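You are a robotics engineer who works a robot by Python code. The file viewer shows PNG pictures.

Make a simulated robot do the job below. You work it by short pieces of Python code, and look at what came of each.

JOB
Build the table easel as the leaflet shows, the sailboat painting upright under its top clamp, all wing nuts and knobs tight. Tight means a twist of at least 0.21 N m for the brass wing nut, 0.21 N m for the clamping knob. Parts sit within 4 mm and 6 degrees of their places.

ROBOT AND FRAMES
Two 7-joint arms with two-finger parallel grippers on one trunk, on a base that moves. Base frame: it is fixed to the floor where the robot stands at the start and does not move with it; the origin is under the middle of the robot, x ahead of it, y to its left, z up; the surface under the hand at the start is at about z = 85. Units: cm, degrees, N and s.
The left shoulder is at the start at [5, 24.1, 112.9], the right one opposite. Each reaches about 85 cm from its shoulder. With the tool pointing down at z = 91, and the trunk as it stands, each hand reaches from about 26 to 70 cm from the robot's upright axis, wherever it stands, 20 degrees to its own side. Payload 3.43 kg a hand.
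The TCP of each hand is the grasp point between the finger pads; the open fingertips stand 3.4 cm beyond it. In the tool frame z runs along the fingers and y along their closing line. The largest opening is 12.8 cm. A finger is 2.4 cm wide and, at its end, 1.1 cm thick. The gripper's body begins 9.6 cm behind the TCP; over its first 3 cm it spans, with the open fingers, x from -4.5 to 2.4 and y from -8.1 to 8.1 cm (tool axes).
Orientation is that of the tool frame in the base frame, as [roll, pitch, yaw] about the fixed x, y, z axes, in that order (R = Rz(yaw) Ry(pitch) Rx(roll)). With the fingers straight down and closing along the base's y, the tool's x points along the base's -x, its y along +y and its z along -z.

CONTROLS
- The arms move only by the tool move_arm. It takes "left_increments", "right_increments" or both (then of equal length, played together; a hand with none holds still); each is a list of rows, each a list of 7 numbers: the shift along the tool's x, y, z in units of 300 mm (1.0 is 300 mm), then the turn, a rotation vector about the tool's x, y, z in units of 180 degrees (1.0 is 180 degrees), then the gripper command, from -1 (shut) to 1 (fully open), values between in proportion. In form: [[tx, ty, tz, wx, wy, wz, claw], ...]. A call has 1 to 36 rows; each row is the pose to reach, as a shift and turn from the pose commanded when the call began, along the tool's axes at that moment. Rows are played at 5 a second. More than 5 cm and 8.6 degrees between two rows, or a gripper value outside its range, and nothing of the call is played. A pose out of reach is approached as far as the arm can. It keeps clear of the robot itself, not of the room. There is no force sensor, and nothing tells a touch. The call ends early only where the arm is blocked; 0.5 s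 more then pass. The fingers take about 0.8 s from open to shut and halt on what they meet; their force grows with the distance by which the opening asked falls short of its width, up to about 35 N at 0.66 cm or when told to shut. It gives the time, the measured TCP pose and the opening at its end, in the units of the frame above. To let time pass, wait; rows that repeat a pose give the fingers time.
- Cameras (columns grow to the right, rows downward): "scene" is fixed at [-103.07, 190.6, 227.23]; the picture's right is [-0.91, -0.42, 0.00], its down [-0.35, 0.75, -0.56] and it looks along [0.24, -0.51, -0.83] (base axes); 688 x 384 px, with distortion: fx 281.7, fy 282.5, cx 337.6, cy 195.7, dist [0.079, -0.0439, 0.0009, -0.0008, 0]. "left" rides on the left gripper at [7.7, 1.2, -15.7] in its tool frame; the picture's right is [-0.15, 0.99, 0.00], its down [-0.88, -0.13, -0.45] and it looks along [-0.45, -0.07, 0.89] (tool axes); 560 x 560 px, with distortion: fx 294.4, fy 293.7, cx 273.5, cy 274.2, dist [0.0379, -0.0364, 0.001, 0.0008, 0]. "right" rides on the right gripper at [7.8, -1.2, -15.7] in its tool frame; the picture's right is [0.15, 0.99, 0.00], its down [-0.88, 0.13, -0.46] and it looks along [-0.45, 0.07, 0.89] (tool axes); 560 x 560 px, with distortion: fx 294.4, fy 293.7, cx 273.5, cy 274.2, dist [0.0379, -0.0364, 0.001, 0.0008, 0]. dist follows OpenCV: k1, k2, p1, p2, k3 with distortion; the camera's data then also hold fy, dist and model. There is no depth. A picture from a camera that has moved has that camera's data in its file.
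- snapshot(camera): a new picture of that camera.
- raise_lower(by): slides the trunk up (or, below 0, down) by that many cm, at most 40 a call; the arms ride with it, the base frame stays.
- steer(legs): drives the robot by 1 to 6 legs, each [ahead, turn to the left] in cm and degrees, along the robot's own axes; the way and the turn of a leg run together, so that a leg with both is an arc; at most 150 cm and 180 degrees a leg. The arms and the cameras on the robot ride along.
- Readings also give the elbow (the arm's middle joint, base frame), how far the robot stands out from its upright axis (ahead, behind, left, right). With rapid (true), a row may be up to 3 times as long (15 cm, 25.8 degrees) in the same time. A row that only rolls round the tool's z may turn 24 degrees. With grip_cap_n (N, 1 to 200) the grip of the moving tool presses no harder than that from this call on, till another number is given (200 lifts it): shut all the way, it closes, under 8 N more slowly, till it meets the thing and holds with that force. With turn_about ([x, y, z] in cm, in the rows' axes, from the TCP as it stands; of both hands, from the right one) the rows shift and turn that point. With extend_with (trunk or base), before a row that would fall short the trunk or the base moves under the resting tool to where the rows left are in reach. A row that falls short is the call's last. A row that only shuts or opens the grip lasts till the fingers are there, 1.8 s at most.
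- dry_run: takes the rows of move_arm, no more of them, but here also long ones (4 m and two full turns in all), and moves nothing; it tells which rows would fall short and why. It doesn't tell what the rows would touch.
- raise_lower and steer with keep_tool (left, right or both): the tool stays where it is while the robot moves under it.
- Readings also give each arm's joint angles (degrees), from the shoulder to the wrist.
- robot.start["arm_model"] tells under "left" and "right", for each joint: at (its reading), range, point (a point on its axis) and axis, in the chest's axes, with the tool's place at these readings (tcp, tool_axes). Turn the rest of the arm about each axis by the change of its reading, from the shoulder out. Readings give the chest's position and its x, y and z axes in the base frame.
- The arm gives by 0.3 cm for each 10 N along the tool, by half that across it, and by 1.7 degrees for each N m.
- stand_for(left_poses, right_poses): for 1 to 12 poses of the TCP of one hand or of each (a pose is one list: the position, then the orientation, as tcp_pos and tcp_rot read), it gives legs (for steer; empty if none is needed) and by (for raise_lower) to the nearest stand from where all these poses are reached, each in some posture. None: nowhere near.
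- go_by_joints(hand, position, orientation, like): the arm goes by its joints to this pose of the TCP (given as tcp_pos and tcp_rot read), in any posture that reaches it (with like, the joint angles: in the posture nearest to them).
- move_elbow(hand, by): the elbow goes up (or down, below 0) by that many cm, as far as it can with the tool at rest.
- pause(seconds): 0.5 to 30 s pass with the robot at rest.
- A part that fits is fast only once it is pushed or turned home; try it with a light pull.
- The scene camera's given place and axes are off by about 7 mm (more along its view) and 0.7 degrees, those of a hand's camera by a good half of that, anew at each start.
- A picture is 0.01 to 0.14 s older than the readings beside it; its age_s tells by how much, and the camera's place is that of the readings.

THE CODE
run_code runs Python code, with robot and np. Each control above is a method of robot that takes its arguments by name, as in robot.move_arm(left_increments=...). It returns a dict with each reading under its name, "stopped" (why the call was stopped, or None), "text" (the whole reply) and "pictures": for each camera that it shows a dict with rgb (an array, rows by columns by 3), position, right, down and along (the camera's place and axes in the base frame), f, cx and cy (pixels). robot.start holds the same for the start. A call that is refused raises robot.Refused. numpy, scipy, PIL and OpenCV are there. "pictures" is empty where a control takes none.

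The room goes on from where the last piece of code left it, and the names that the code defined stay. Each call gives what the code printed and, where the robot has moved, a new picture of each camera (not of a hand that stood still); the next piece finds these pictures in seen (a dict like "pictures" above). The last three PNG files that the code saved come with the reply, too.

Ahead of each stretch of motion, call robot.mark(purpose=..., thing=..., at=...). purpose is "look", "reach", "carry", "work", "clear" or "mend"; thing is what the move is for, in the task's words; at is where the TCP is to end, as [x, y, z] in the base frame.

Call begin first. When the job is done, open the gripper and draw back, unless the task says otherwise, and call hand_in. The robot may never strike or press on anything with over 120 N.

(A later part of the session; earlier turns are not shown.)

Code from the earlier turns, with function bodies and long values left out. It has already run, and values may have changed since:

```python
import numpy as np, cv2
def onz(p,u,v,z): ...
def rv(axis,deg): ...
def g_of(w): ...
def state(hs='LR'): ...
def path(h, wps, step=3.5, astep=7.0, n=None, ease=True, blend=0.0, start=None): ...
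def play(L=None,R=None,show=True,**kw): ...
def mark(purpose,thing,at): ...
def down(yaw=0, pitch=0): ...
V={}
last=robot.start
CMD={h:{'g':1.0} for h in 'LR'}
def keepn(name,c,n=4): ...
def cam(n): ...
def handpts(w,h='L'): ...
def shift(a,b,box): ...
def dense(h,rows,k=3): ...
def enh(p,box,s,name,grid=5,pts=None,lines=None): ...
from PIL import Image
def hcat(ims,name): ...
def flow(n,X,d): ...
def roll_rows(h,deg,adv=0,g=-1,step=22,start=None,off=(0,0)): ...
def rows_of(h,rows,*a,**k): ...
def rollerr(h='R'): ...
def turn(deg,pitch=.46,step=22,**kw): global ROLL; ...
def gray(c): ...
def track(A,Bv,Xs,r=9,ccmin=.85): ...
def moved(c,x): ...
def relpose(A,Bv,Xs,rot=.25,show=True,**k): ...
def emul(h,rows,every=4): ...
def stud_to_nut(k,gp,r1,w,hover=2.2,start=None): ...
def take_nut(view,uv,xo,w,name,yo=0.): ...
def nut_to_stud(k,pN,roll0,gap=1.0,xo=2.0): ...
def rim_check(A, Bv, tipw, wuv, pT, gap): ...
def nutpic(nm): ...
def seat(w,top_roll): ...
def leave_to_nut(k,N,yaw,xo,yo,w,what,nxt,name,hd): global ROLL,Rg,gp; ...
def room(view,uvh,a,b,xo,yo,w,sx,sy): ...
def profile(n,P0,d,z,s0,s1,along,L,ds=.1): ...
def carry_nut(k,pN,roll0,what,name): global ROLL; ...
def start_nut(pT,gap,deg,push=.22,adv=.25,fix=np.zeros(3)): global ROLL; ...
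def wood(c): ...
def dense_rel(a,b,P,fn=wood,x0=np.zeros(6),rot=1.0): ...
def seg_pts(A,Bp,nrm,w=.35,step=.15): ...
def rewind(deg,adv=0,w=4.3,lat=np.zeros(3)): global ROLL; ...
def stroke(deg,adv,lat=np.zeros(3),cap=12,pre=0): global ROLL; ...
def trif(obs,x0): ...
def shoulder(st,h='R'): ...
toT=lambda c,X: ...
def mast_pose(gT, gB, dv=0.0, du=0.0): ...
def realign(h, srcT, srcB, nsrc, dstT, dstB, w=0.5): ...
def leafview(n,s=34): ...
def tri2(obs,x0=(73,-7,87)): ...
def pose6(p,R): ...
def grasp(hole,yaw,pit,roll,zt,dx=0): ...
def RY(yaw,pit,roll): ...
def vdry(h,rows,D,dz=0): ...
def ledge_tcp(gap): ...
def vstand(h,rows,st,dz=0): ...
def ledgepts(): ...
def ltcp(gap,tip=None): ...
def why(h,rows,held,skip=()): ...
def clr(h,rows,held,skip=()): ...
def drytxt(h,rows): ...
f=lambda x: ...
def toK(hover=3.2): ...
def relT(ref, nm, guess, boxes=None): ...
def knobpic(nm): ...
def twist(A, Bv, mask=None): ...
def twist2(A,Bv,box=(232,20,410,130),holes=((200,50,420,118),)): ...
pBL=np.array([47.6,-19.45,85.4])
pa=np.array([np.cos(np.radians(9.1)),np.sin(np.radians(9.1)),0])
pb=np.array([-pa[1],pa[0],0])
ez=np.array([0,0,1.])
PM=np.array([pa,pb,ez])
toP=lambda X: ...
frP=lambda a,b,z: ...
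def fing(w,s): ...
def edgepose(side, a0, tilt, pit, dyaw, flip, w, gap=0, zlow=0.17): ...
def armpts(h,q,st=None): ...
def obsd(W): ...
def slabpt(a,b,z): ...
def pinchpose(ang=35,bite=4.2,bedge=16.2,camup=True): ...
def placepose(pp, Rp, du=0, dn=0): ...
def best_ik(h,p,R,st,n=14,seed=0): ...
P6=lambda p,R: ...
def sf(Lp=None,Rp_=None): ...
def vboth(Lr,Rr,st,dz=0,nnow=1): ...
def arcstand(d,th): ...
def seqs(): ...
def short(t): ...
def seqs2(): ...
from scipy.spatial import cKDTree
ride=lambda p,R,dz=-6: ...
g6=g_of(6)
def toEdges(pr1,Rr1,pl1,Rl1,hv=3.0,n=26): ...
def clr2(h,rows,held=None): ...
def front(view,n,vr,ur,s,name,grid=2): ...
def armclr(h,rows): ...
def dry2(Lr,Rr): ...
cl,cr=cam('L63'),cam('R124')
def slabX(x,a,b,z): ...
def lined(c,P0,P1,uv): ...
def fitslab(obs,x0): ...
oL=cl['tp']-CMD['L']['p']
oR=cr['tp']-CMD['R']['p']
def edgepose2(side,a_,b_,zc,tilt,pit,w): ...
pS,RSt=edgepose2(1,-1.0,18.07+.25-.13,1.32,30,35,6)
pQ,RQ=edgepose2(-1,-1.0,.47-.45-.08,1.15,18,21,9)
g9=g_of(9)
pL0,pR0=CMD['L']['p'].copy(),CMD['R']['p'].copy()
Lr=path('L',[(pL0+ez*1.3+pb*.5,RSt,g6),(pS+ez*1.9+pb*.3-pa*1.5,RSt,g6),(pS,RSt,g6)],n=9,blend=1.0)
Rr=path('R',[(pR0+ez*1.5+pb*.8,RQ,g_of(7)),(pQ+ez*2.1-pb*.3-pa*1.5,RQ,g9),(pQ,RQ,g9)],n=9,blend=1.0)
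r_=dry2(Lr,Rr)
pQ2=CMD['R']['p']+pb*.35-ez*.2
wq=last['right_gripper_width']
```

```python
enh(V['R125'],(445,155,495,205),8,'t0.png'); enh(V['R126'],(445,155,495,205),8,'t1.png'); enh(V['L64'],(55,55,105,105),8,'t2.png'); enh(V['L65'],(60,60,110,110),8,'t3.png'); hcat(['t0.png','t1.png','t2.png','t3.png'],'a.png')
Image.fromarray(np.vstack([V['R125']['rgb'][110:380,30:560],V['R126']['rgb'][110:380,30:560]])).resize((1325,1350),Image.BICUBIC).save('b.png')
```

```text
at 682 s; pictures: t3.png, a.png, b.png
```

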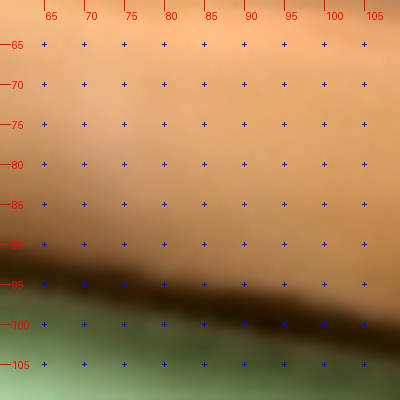

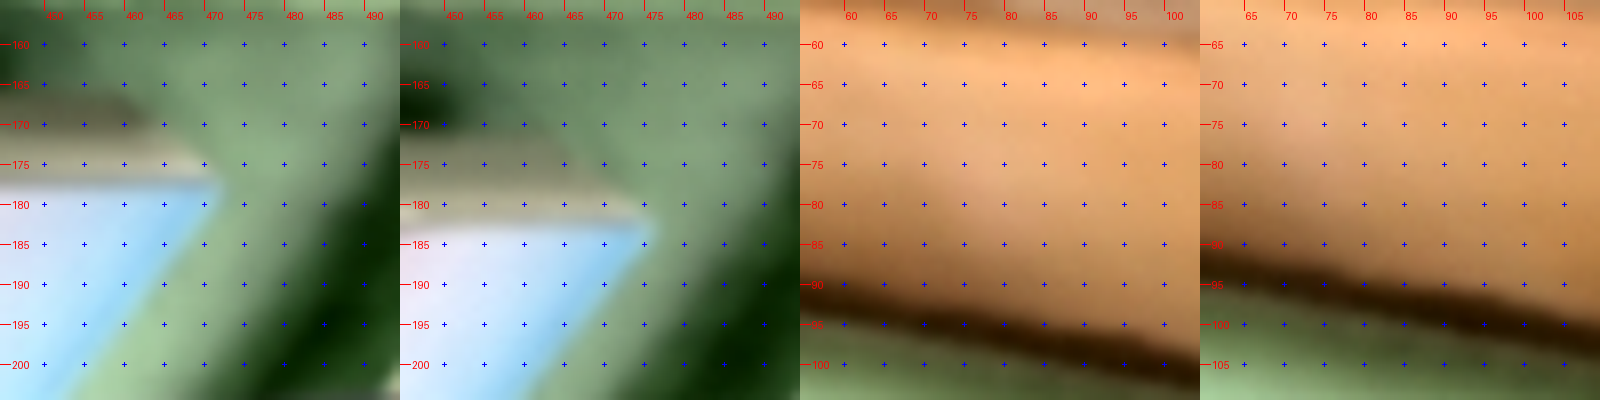

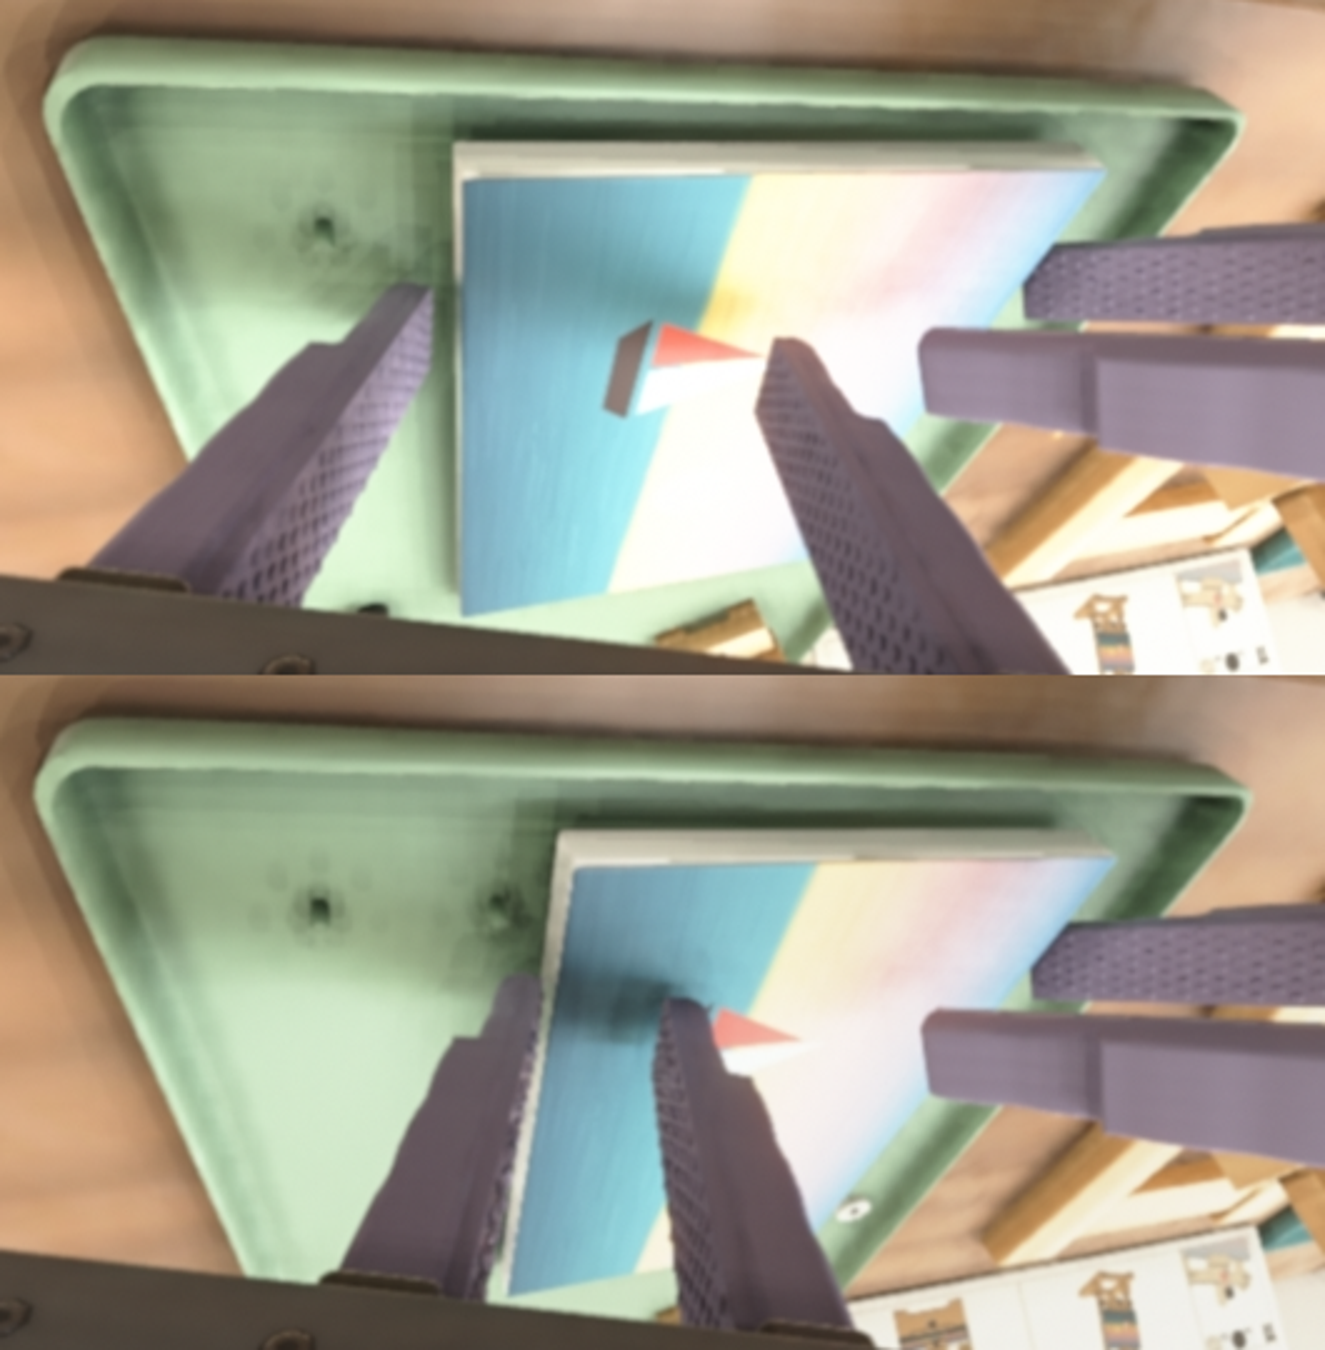

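```python
for nm in ('L64','L65','R125','R126'): V[nm]['loaded']=True
enh(V['L64'],(55,120,105,170),8,'t2.png'); enh(V['L65'],(65,125,115,175),8,'t3.png'); enh(V['L64'],(290,300,340,350),8,'t0.png'); enh(V['L65'],(290,300,340,350),8,'t1.png'); hcat(['t2.png','t3.png','t0.png','t1.png'],'a.png')
A_=lambda *a:np.array(a,float)
for t,(l,r,sl_,sr,kl,kr,hl,hr) in {'before':('L64','R125',(69.3,142.7),(215,182),(302,205),(472,178),(143,162.5),(330,180)),'after':('L65','R126',(88,152),(259,187),(311,210),(476.5,183),(162,172),(356.5,185))}.items():
    P=[]
    for a,b in ((sl_,sr),(hl,hr),(kl,kr)):
        X,e=tri2([(l,A_(*a)),(r,A_(*b))],x0=(42,-10,88)); P.append(X); print(t,toP(X),round(e,2))
    print('width',np.linalg.norm(P[0]-P[2]))
```

```text
before [-4.58  0.52  2.39] 0.71
before [-4.64  7.37  2.46] 0.61
before [-4.73 18.17  2.53] 0.17
width 17.659431347118762
after [-4.56  2.86  2.6 ] 0.1
after [-4.46  9.02  2.5 ] 0.31
after [-4.29 18.7   2.26] 0.19
width 15.848135965614423
at 682 s; pictures: t0.png, t1.png, a.png
```

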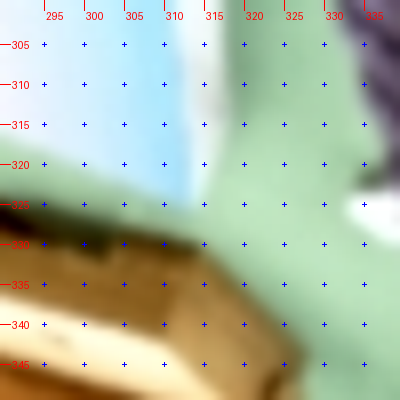

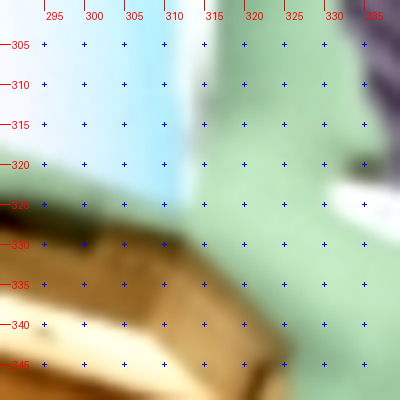

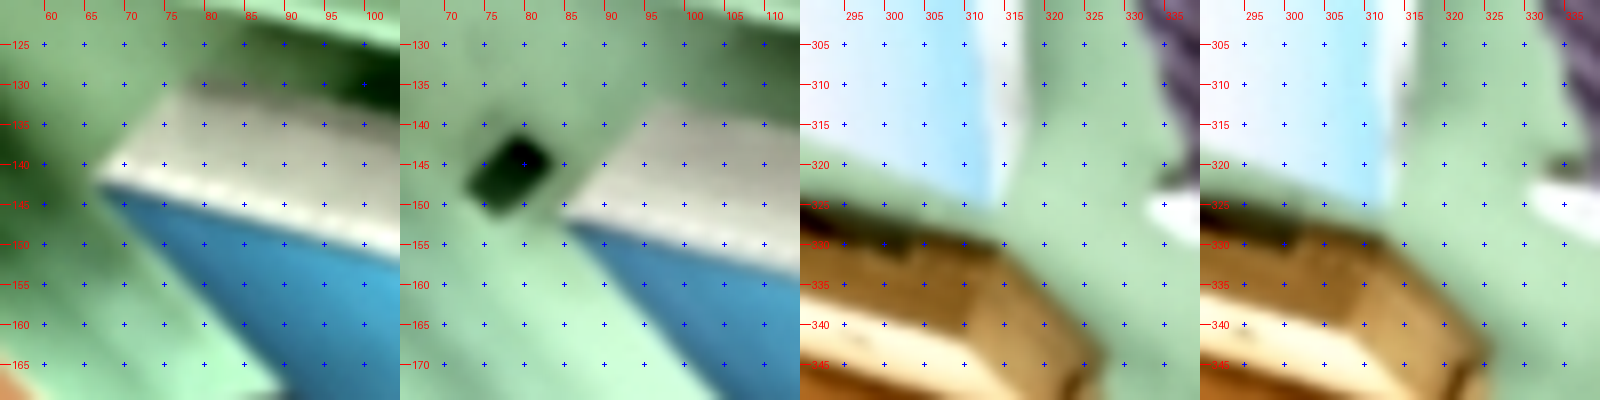

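```python
for nm in ('L62','R123','L61','R122'): V[nm]['loaded']=True
for t,(l,r,sl_,sr,kl,kr) in {'first lift':('L62','R123',(85,146.5),(251.5,187),(310,208),(481.5,184))}.items():
    P=[]
    for a,b in ((sl_,sr),(kl,kr)):
        X,e=tri2([(l,A_(*a)),(r,A_(*b))],x0=(42,-10,88)); P.append(X); print(t,toP(X),round(e,2))
    print('width',np.linalg.norm(P[0]-P[1]))
enh(V['L64'],(250,140,440,235),7,'t0.png',grid=10); enh(V['R125'],(40,115,230,210),7,'t1.png',grid=10)
for nm,uvs in [('R125',[(150,145.5),(250,148.5),(350,151)]),('L64',[(200,153),(290,172),(350,183.5)]),('R124',[(260,245),(430,233)]),('L63',[(250,224)]),('R120',[(200,38.5),(300,54),(400,71)]),('R123',[(200,38),(300,52)])]:
    c=cam(nm); print(nm,'cam',toP(c['position']).round(1),[[round(toP(onz(c,*uv,85.4+z))[0],2) for z in (1.4,1.7,2.0,2.3)] for uv in uvs])
c=cam('R101'); print('R101',toP(c['position']).round(1),[round(toP(onz(c,425,314,85.4+z))[0],2) for z in (1.4,1.7,2.0,2.3)])
enh(V['R101'],(390,200,480,380),6,'t2.png',grid=10)
```

```text
first lift [0.07 1.22 3.76] 1.33
first lift [ 0.19 17.83  3.82] 0.54
width 16.615024885666596
R125 cam [-13.5  -1.3  16.8] [[np.float64(-6.06), np.float64(-6.21), np.float64(-6.35), np.float64(-6.5)], [np.float64(-6.02), np.float64(-6.16), np.float64(-6.31), np.float64(-6.46)], [np.float64(-5.96), np.float64(-6.11), np.float64(-6.26), np.float64(-6.41)]]
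L64 cam [-16.6  22.6  11.8] [[np.float64(-5.43), np.float64(-5.75), np.float64(-6.08), np.float64(-6.4)], [np.float64(-5.62), np.float64(-5.94), np.float64(-6.26), np.float64(-6.57)], [np.float64(-5.78), np.float64(-6.09), np.float64(-6.41), np.float64(-6.72)]]
R124 cam [-21.5  -2.7  17.4] [[np.float64(-6.0), np.float64(-6.29), np.float64(-6.58), np.float64(-6.87)], [np.float64(-5.81), np.float64(-6.1), np.float64(-6.4), np.float64(-6.69)]]
L63 cam [-24.4  21.9  12.9] [[np.float64(-5.71), np.float64(-6.2), np.float64(-6.69), np.float64(-7.18)]]
R120 cam [-7.5 -3.1 19.9] [[np.float64(-5.9), np.float64(-5.92), np.float64(-5.95), np.float64(-5.97)], [np.float64(-5.86), np.float64(-5.88), np.float64(-5.91), np.float64(-5.94)], [np.float64(-5.76), np.float64(-5.79), np.float64(-5.82), np.float64(-5.85)]]
R123 cam [-9.1 -2.6 17.8] [[np.float64(-5.92), np.float64(-5.98), np.float64(-6.04), np.float64(-6.1)], [np.float64(-5.8), np.float64(-5.86), np.float64(-5.92), np.float64(-5.98)]]
R101 [  8.1 -11.1  22.2] [np.float64(-6.44), np.float64(-6.23), np.float64(-6.02), np.float64(-5.81)]
at 682 s; pictures: t0.png, t1.png, t2.png
```

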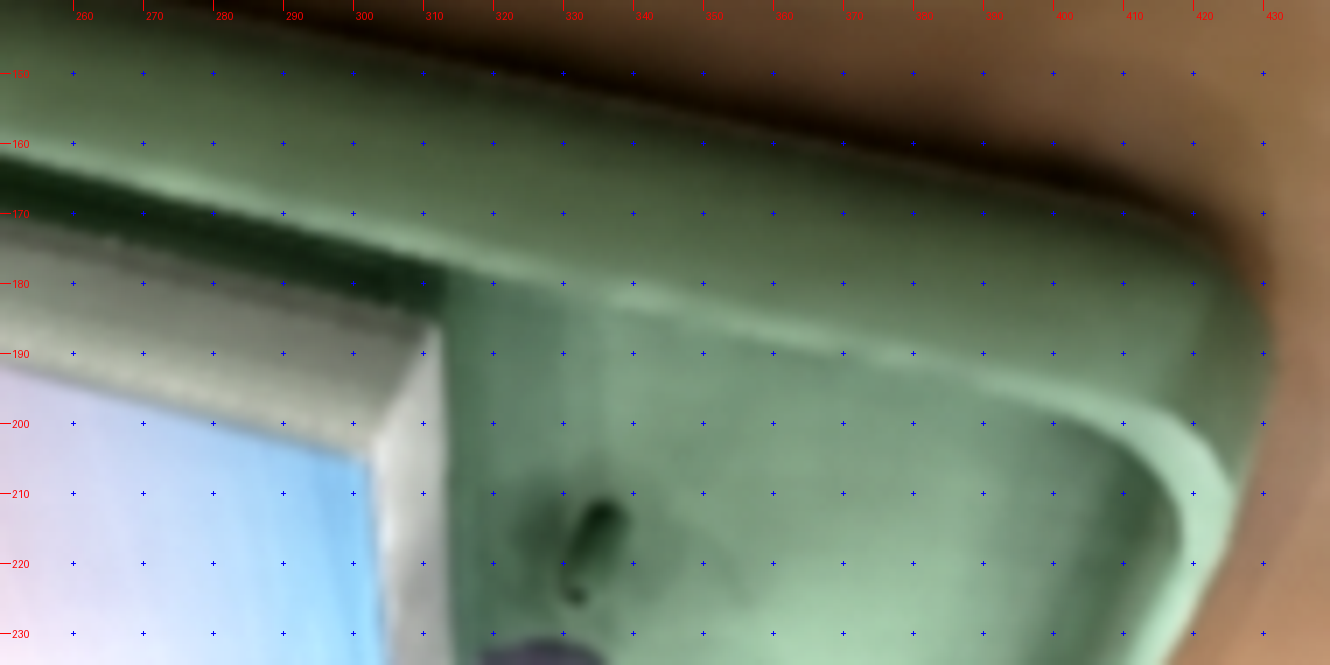

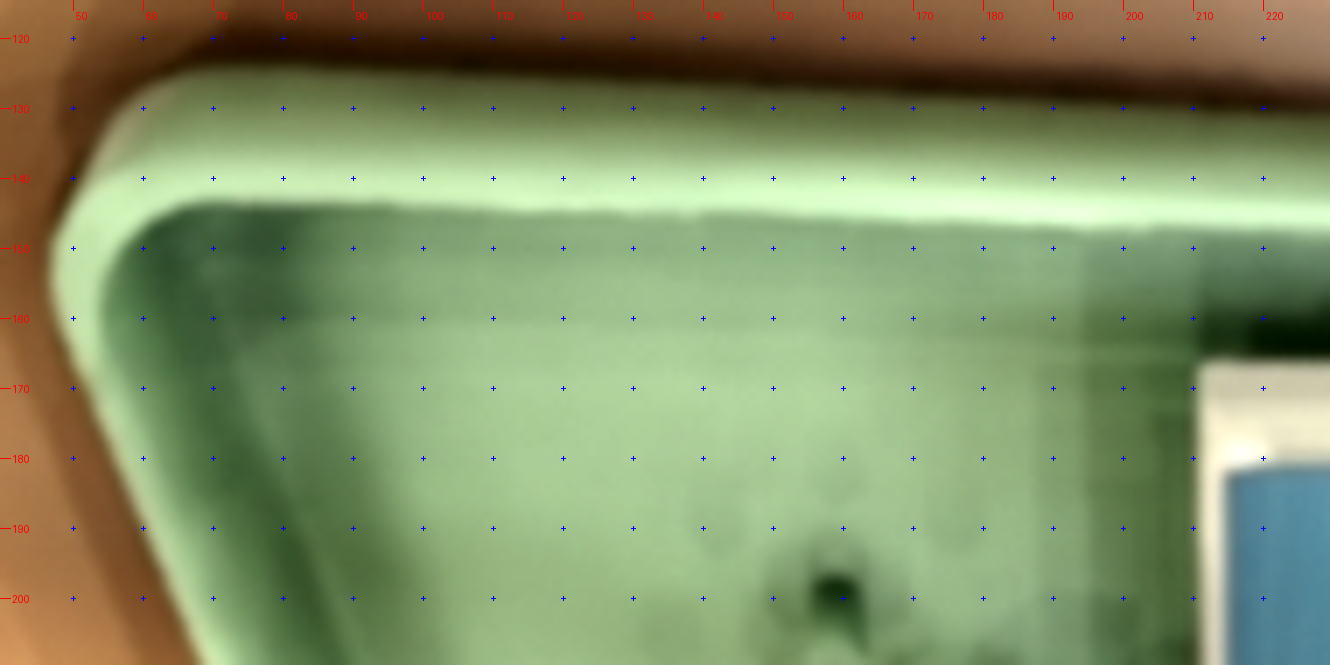

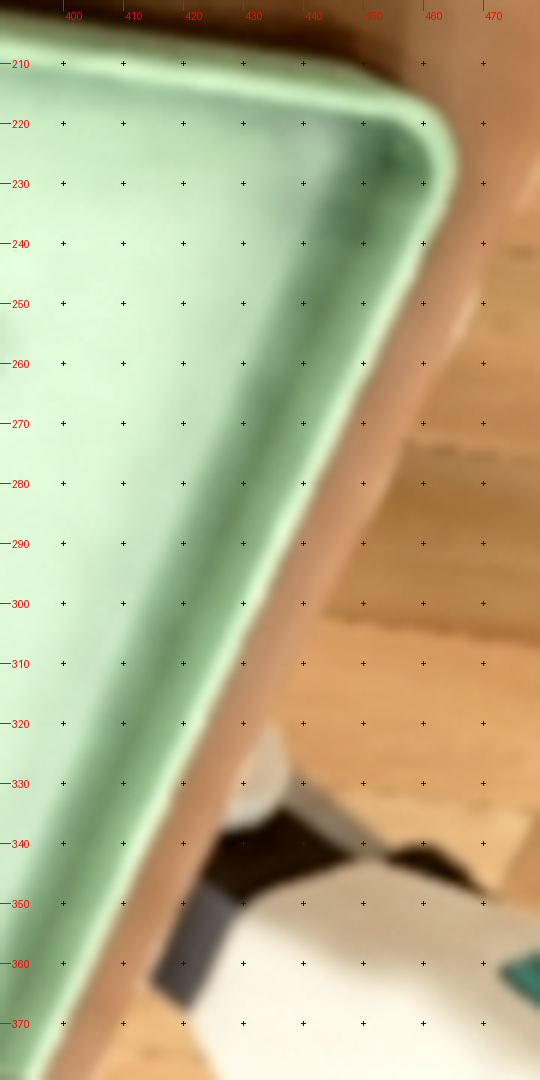

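```python
pL0,pR0=CMD['L']['p'].copy(),CMD['R']['p'].copy(); g75=g_of(7.5)
play(R=[(pR0,RQ,g75)],show=False,grip_cap_n=200)
keepn('R127','right',3); keepn('L66','left',3); state()
enh(V['L66'],(270,170,370,270),8,'t0.png',grid=10); enh(V['R127'],(170,160,270,260),8,'t1.png',grid=10); hcat(['t0.png','t1.png'],'a.png')
enh(V['L66'],(55,120,105,170),8,'t2.png'); enh(V['R127'],(450,155,500,205),8,'t3.png'); hcat(['t2.png','t3.png'],'b.png')
```

```text
means [143.3, 152.8, 143.5]
means [137.2, 132.0, 141.5]
L pos [42.78 -2.33 91.22] rot [-144.8   29.7 -151.9] w 5.99 | meas-cmd [-0.14  0.32 -0.01] [-0.06  0.06 -0.31] 
   q [93.8, -5.8, -100.2, 76.6, 52.1, -65.1, 122.9] elbow [26.41, 34.88, 112.71]
R pos [ 46.02 -16.37  91.35] rot [ 160.9   19.9 -177.4] w 7.47 | meas-cmd [ 0.05 -0.16  0.18] [-0.09  0.02  0.23] 
   q [70.2, 39.3, -47.4, 63.6, 80.3, -87.7, 1.4] elbow [10.16, -25.0, 103.85]
t 683.0 stopped None base [-11.6, 21.65, -9.1] chest [-11.7, 21.66, 111.09]
at 683 s; pictures: scene, right, t2.png, t3.png, b.png
```

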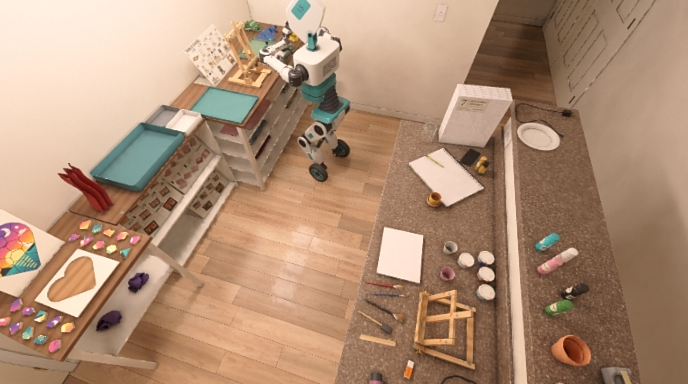

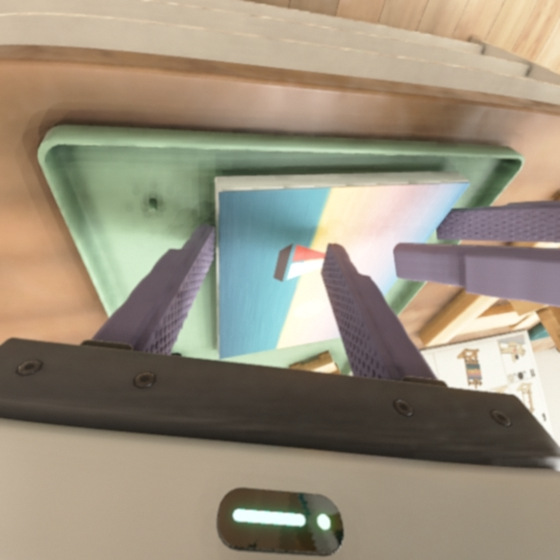

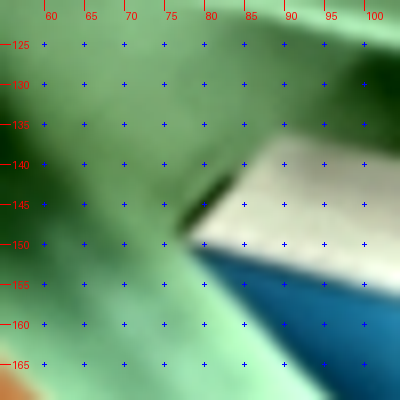

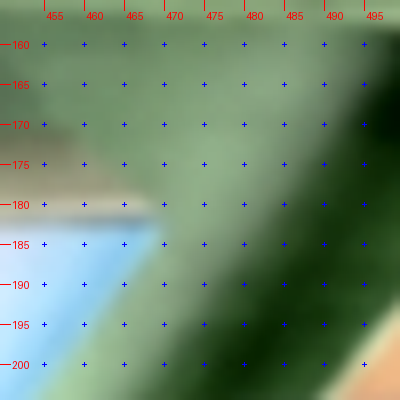

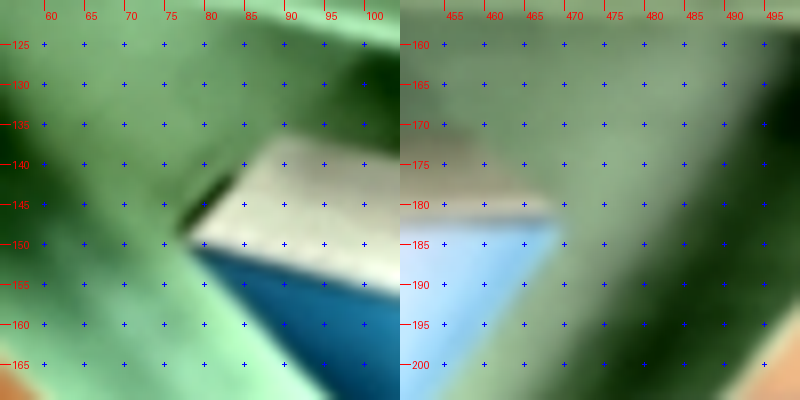

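```python
for nm in ('L66','R127'): V[nm]['loaded']=True
Image.open('a.png').save('b.png')
P=[]
for a,b in (((79,150.5),(220,191.5)),((308,210),(469.5,182.5))):
    X,e=tri2([('L66',A_(*a)),('R127',A_(*b))],x0=(42,-10,88)); P.append(X); print(toP(X),round(e,2))
print('width',np.linalg.norm(P[0]-P[1]))
for h,nm,w in (('L','L66',6),('R','R127',7.5)):
    c=cam(nm); F=toP(c['tp']+fing(w,1 if h=='L' else -1)@c['tR'].T); sd=1 if h=='L' else -1; print(h,'corner',F[np.argmin(sd*F[:,1]+1e-3*F[:,2])],'lowest',F[:,2].min())
print('far sea corner',toP(onz(cam('R127'),220.5,356.5,86.8)))
```

```text
[-4.15  1.    2.45] 0.88
[-4.43 18.44  2.42] 0.4
width 17.43825504211728
L corner [-1.08 18.51  1.36] lowest 0.8086732763240434
R corner [-0.91  0.86  1.34] lowest 0.9993395989237115
far sea corner [18.11  1.46  1.4 ]
at 683 s; pictures: b.png
```

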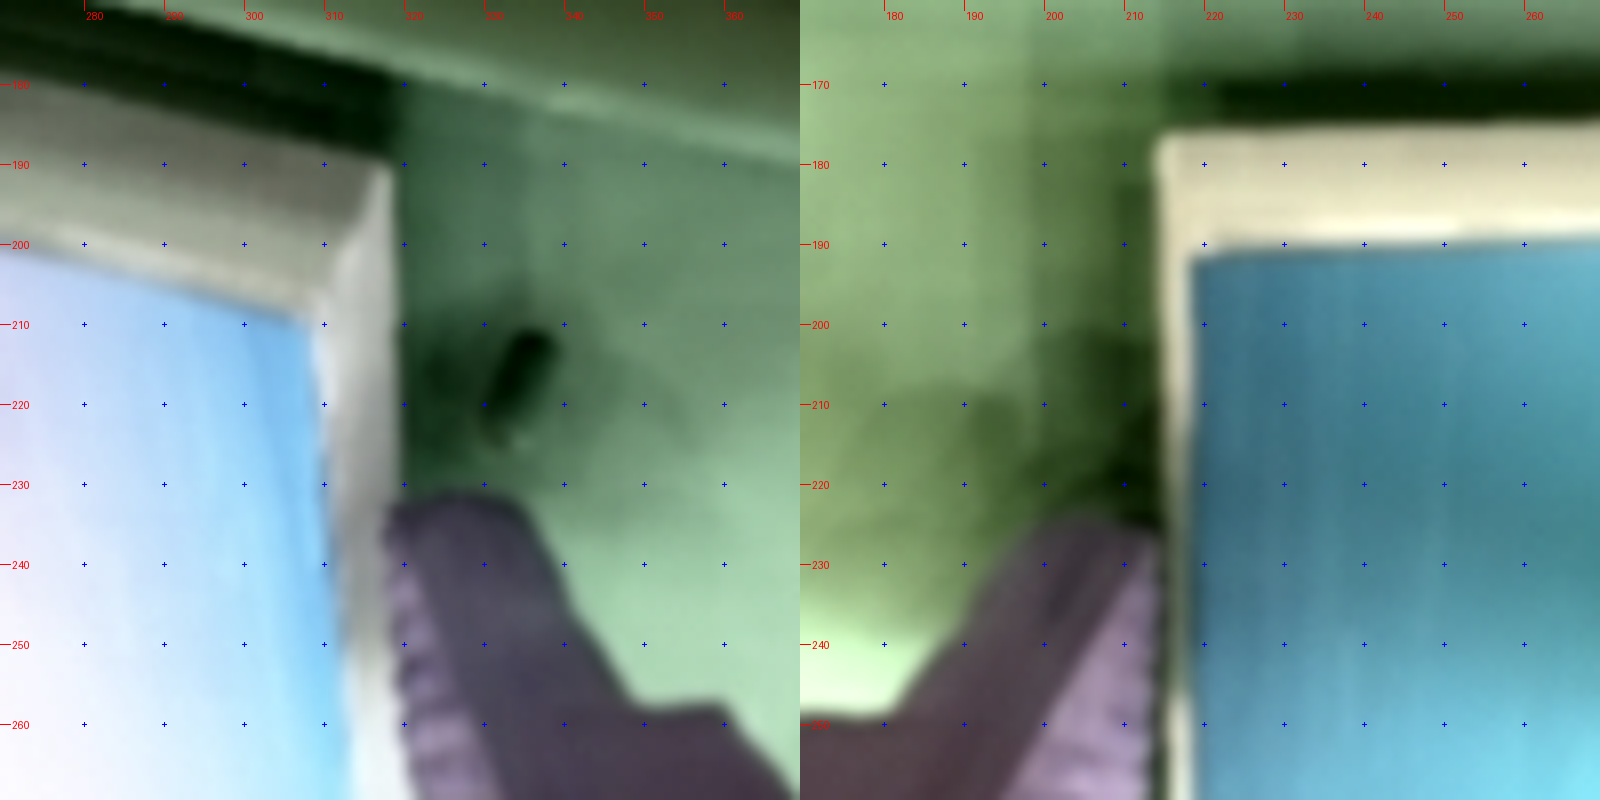

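```python
pL0,pR0=CMD['L']['p'].copy(),CMD['R']['p'].copy()
pL1=pL0-ez*.72+pa*.5; pR1=pR0-ez*.85+pa*.4
Lr=[(pL0+pb*.15-ez*.2+pa*.3,RSt,g6),(pL1+pb*.15,RSt,g6),(pL1+pb*.05,RSt,g6),(pL1-pb*.1,RSt,g6),(pL1-pb*.2,RSt,g6)]
Rr=[(pR0-pb*.15-ez*.2+pa*.25,RQ,g75),(pR1-pb*.15,RQ,g75),(pR1+pb*.1,RQ,g75),(pR1+pb*.6,RQ,g75),(pR1+pb*1.0,RQ,g75)]
play(L=Lr,R=Rr,show=False); state()
keepn('R128','right',3); keepn('L67','left',3)
for nm in ('L67','R128'): V[nm]['loaded']=True
enh(V['L67'],(270,170,370,270),8,'t0.png',grid=10); enh(V['R128'],(170,160,270,260),8,'t1.png',grid=10); hcat(['t0.png','t1.png'],'b.png')
enh(V['L67'],(55,130,105,180),8,'t2.png'); enh(V['R128'],(450,155,500,205),8,'t3.png'); hcat(['t2.png','t3.png'],'a.png')
for h,nm,w in (('L','L67',6),('R','R128',7.5)):
    c=cam(nm); F=toP(c['tp']+fing(w,1 if h=='L' else -1)@c['tR'].T); sd=1 if h=='L' else -1; print(h,'corner',F[np.argmin(sd*F[:,1]+1e-3*F[:,2])],'lowest',F[:,2].min())
Image.open('b.png').save('b.png')
```

```text
L pos [43.36 -2.25 90.48] rot [-145.6   30.2 -151.7] w 6.05 | meas-cmd [-0.08  0.52 -0.03] [ 0.79 -0.05  0.29] 
   q [93.0, -6.5, -100.7, 74.9, 51.7, -65.1, 122.4] elbow [26.31, 34.33, 112.45]
R pos [ 46.3  -15.47  90.44] rot [ 161.8   19.9 -177.4] w 7.52 | meas-cmd [ 0.09 -0.31  0.12] [-0.93 -0.01 -0.07] 
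   q [69.2, 38.7, -47.9, 64.8, 78.9, -86.6, 2.9] elbow [10.12, -24.72, 103.41]
t 684.5 stopped None base [-11.6, 21.64, -9.1] chest [-11.71, 21.65, 111.09]
means [146.2, 145.6, 135.3]
means [138.3, 129.0, 135.4]
L corner [-0.5  18.57  0.62] lowest 0.08413179135439464
R corner [-0.54  1.58  0.43] lowest 0.10988574103639337
at 685 s; pictures: scene, right, left, t3.png, a.png, b.png
```

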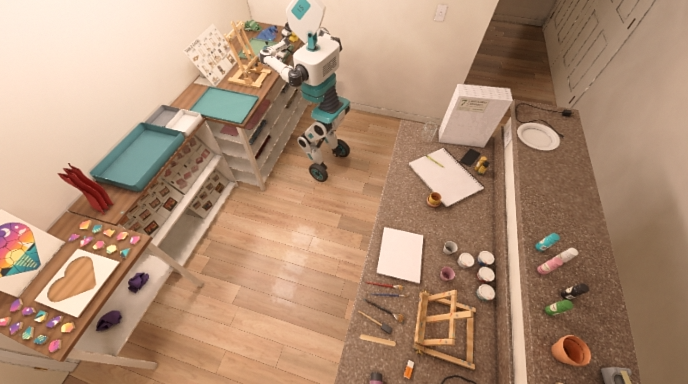

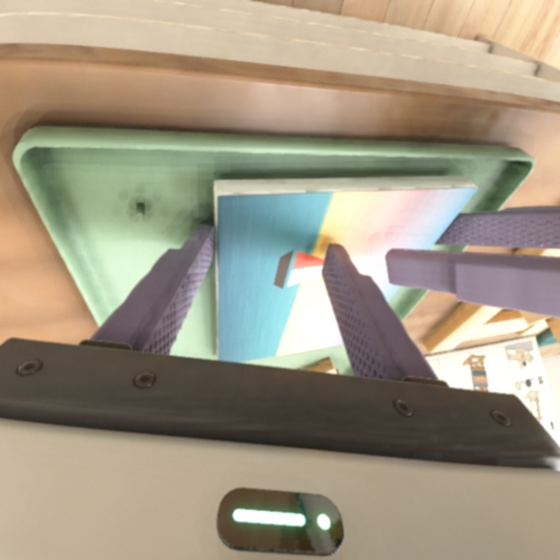

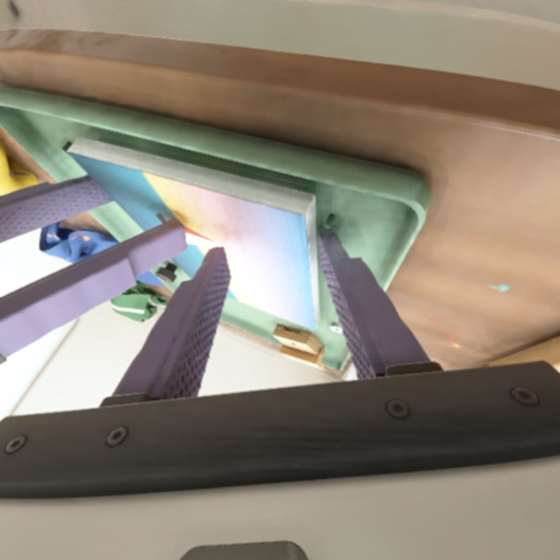

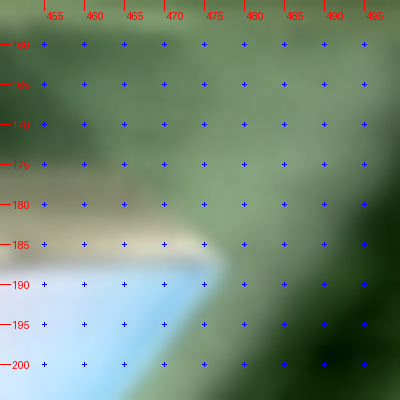

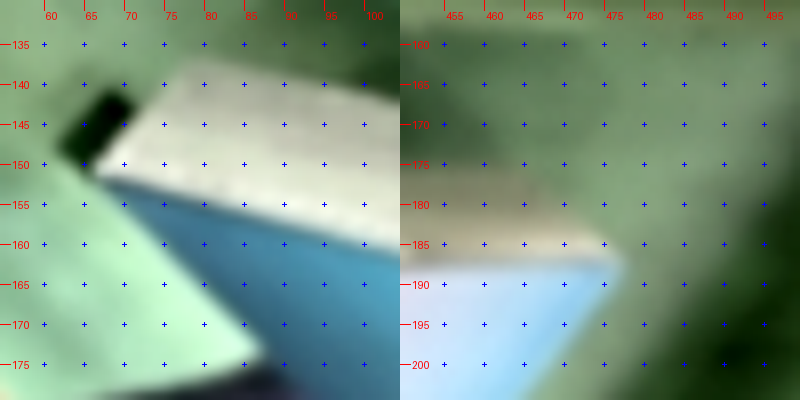

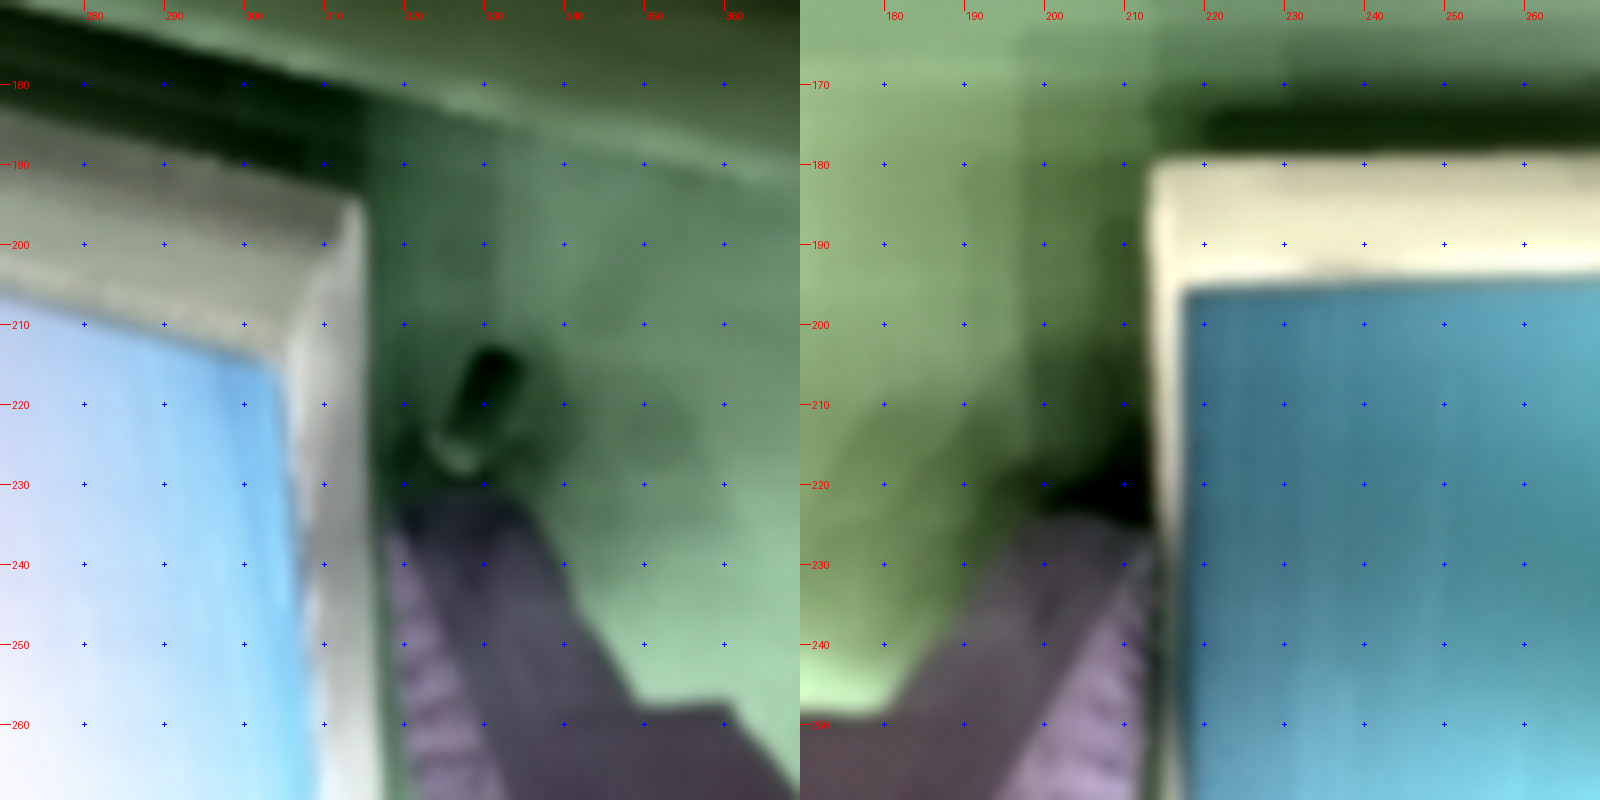

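```python
P=[]
for a,b in (((67,152),(217.5,195.5)),((304,215),(477.5,187.5))):
    X,e=tri2([('L67',A_(*a)),('R128',A_(*b))],x0=(42,-10,88)); P.append(X); print(toP(X),round(e,2))
print('width',np.linalg.norm(P[0]-P[1]))
X,e=tri2([('L66',A_(332,225)),('L60',A_(343.5,176)),('L59',A_(358.5,136))],x0=(43,-2,86)); print('left peg top',toP(X),e)
X,e=tri2([('L67',A_(64.5,149)),('R126',A_(228.5,209)),('L65',A_(75.5,149.5))],x0=(45,-18,86)); print('right peg top',toP(X),e)
cl,cr=cam('L67'),cam('R128')
print('hand-hand',cKDTree(cl['tp']+handpts(6,'L')@cl['tR'].T).query(cr['tp']+handpts(7.5,'R')@cr['tR'].T)[0].min())
Image.fromarray(np.hstack([V['L67']['rgb'][100:400,:400],V['R128']['rgb'][100:400,160:]])).resize((1600,600),Image.BICUBIC).save('a.png')
```

```text
[-4.15  1.51  2.44] 0.44
[-4.36 18.55  2.44] 0.39
width 17.044628638453897
left peg top [-1.79 19.3   1.01] 1.3100290038577214
right peg top [-3.84  1.05  2.59] 10.081978834721383
hand-hand 2.374068129688531
at 685 s; pictures: a.png
```

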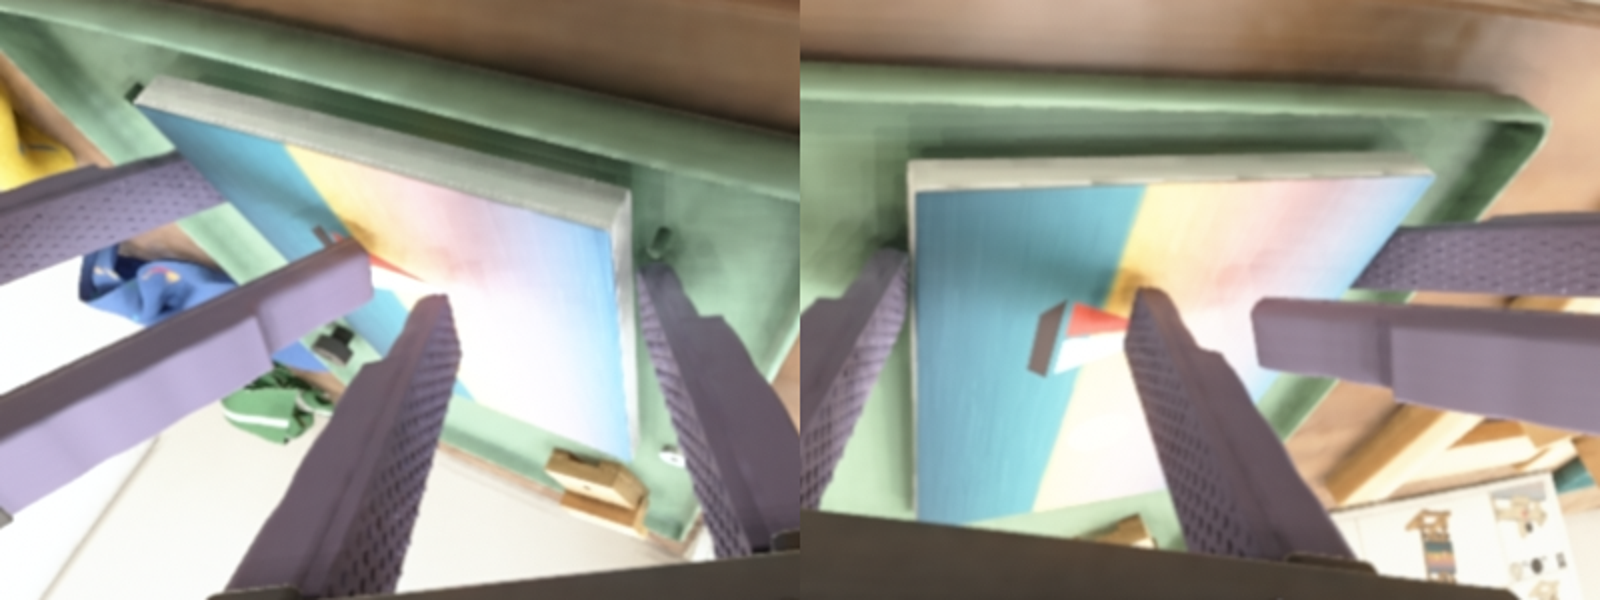

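```python
pL0,pR0=CMD['L']['p'].copy(),CMD['R']['p'].copy()
offs=[(0,.5),(0.05,1.3),(-.1,2.0),(-.8,2.35),(-1.9,2.4),(-3.2,2.4),(-4.5,2.4),(-5.8,2.35),(-6.9,2.25),(-7.7,1.95),(-8.1,1.55),(-8.2,1.25)]
Lr=[(pL0+pa*a+ez*z,RSt,g6) for a,z in offs]; Rr=[(pR0+pa*a+ez*z,RQ,g75) for a,z in offs]
r_=dry2(Lr,Rr); print(r_)
if r_=='ok':
    mark('work','sailboat painting',list(Rr[-1][0])); play(L=Lr,R=Rr,show=False); state()
    keepn('R129','right',3); keepn('L68','left',3)
    for nm in ('L68','R129'): V[nm]['loaded']=True
    Image.fromarray(np.hstack([V['L68']['rgb'][100:400,:400],V['R129']['rgb'][100:400,160:]])).resize((1600,600),Image.BICUBIC).save('a.png')
```

```text
ok
L pos [35.12 -3.66 91.64] rot [-145.1   29.9 -151.8] w 5.97 | meas-cmd [-0.23  0.41 -0.12] [ 0.27  0.01 -0.06] 
   q [95.2, -9.9, -99.9, 85.9, 50.3, -74.1, 133.5] elbow [25.55, 32.66, 113.69]
R pos [ 38.2  -16.58  91.55] rot [ 161.    19.7 -177.4] w 7.48 | meas-cmd [ 0.09 -0.12 -0.02] [-0.19  0.22  0.2 ] 
   q [61.3, 54.0, -44.7, 87.3, 86.2, -86.7, 10.4] elbow [3.15, -29.65, 103.17]
t 687.4 stopped None base [-11.6, 21.64, -9.1] chest [-11.81, 21.66, 111.28]
means [145.6, 137.5, 162.1]
means [134.7, 144.1, 146.6]
at 687 s; pictures: scene, right, left, a.png
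```

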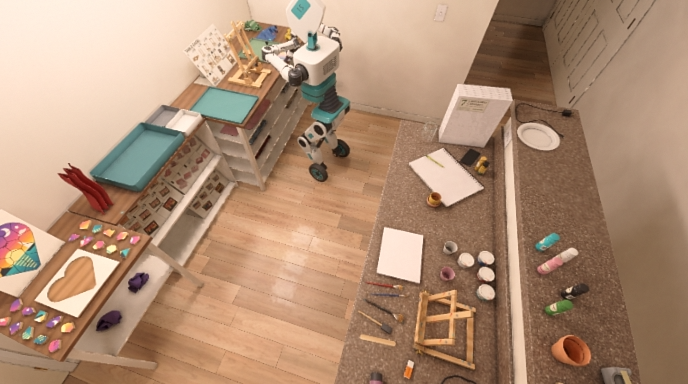

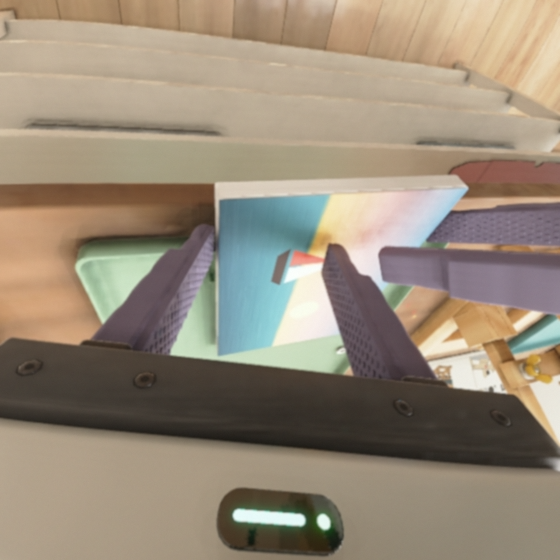

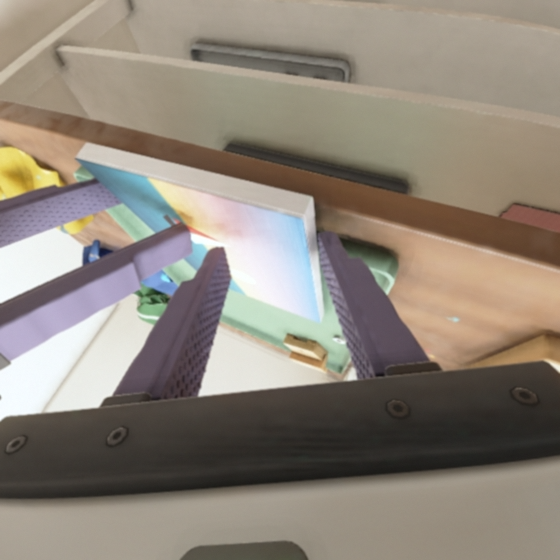

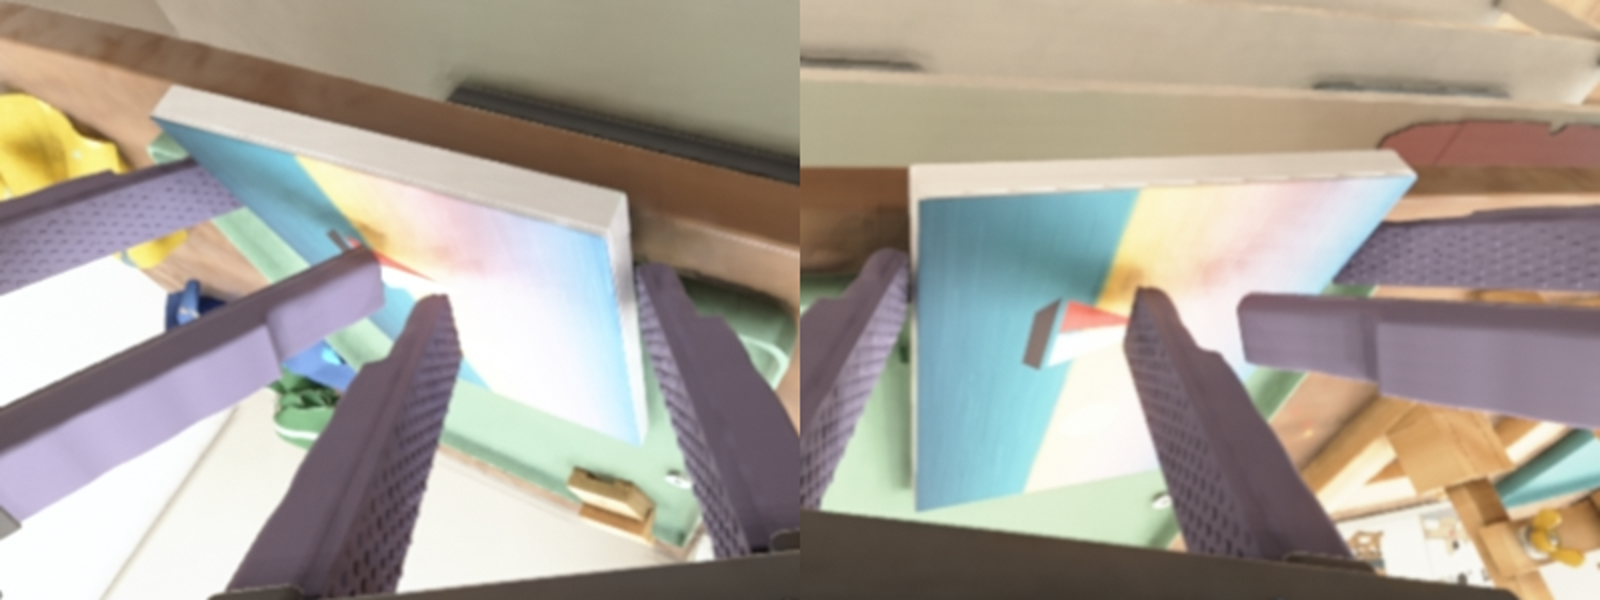

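```python
enh(V['L68'],(62,135,112,185),8,'t0.png'); enh(V['L68'],(280,185,330,235),8,'t1.png'); enh(V['R129'],(200,170,250,220),8,'t2.png'); enh(V['R129'],(435,160,485,210),8,'t3.png'); hcat(['t0.png','t1.png','t2.png','t3.png'],'a.png')
P=[]
for a,b in (((76.5,159),(219,199.5)),((303,218),(467,188))):
    X,e=tri2([('L68',A_(*a)),('R129',A_(*b))],x0=(35,-10,89)); P.append(X); print(toP(X),round(e,2))
print('width',np.linalg.norm(P[0]-P[1]))
print('far corners',toP(onz(cam('R129'),218.3,354.7,86.8)),toP(onz(cam('L68'),320,321.5,86.8)))
```

```text
[-12.11   1.8    3.69] 0.84
[-12.35  18.34   3.5 ] 0.21
width 16.54175629256213
far corners [10.19  2.2   1.4 ] [ 9.74 18.75  1.4 ]
at 687 s; pictures: t2.png, t3.png, a.png
```

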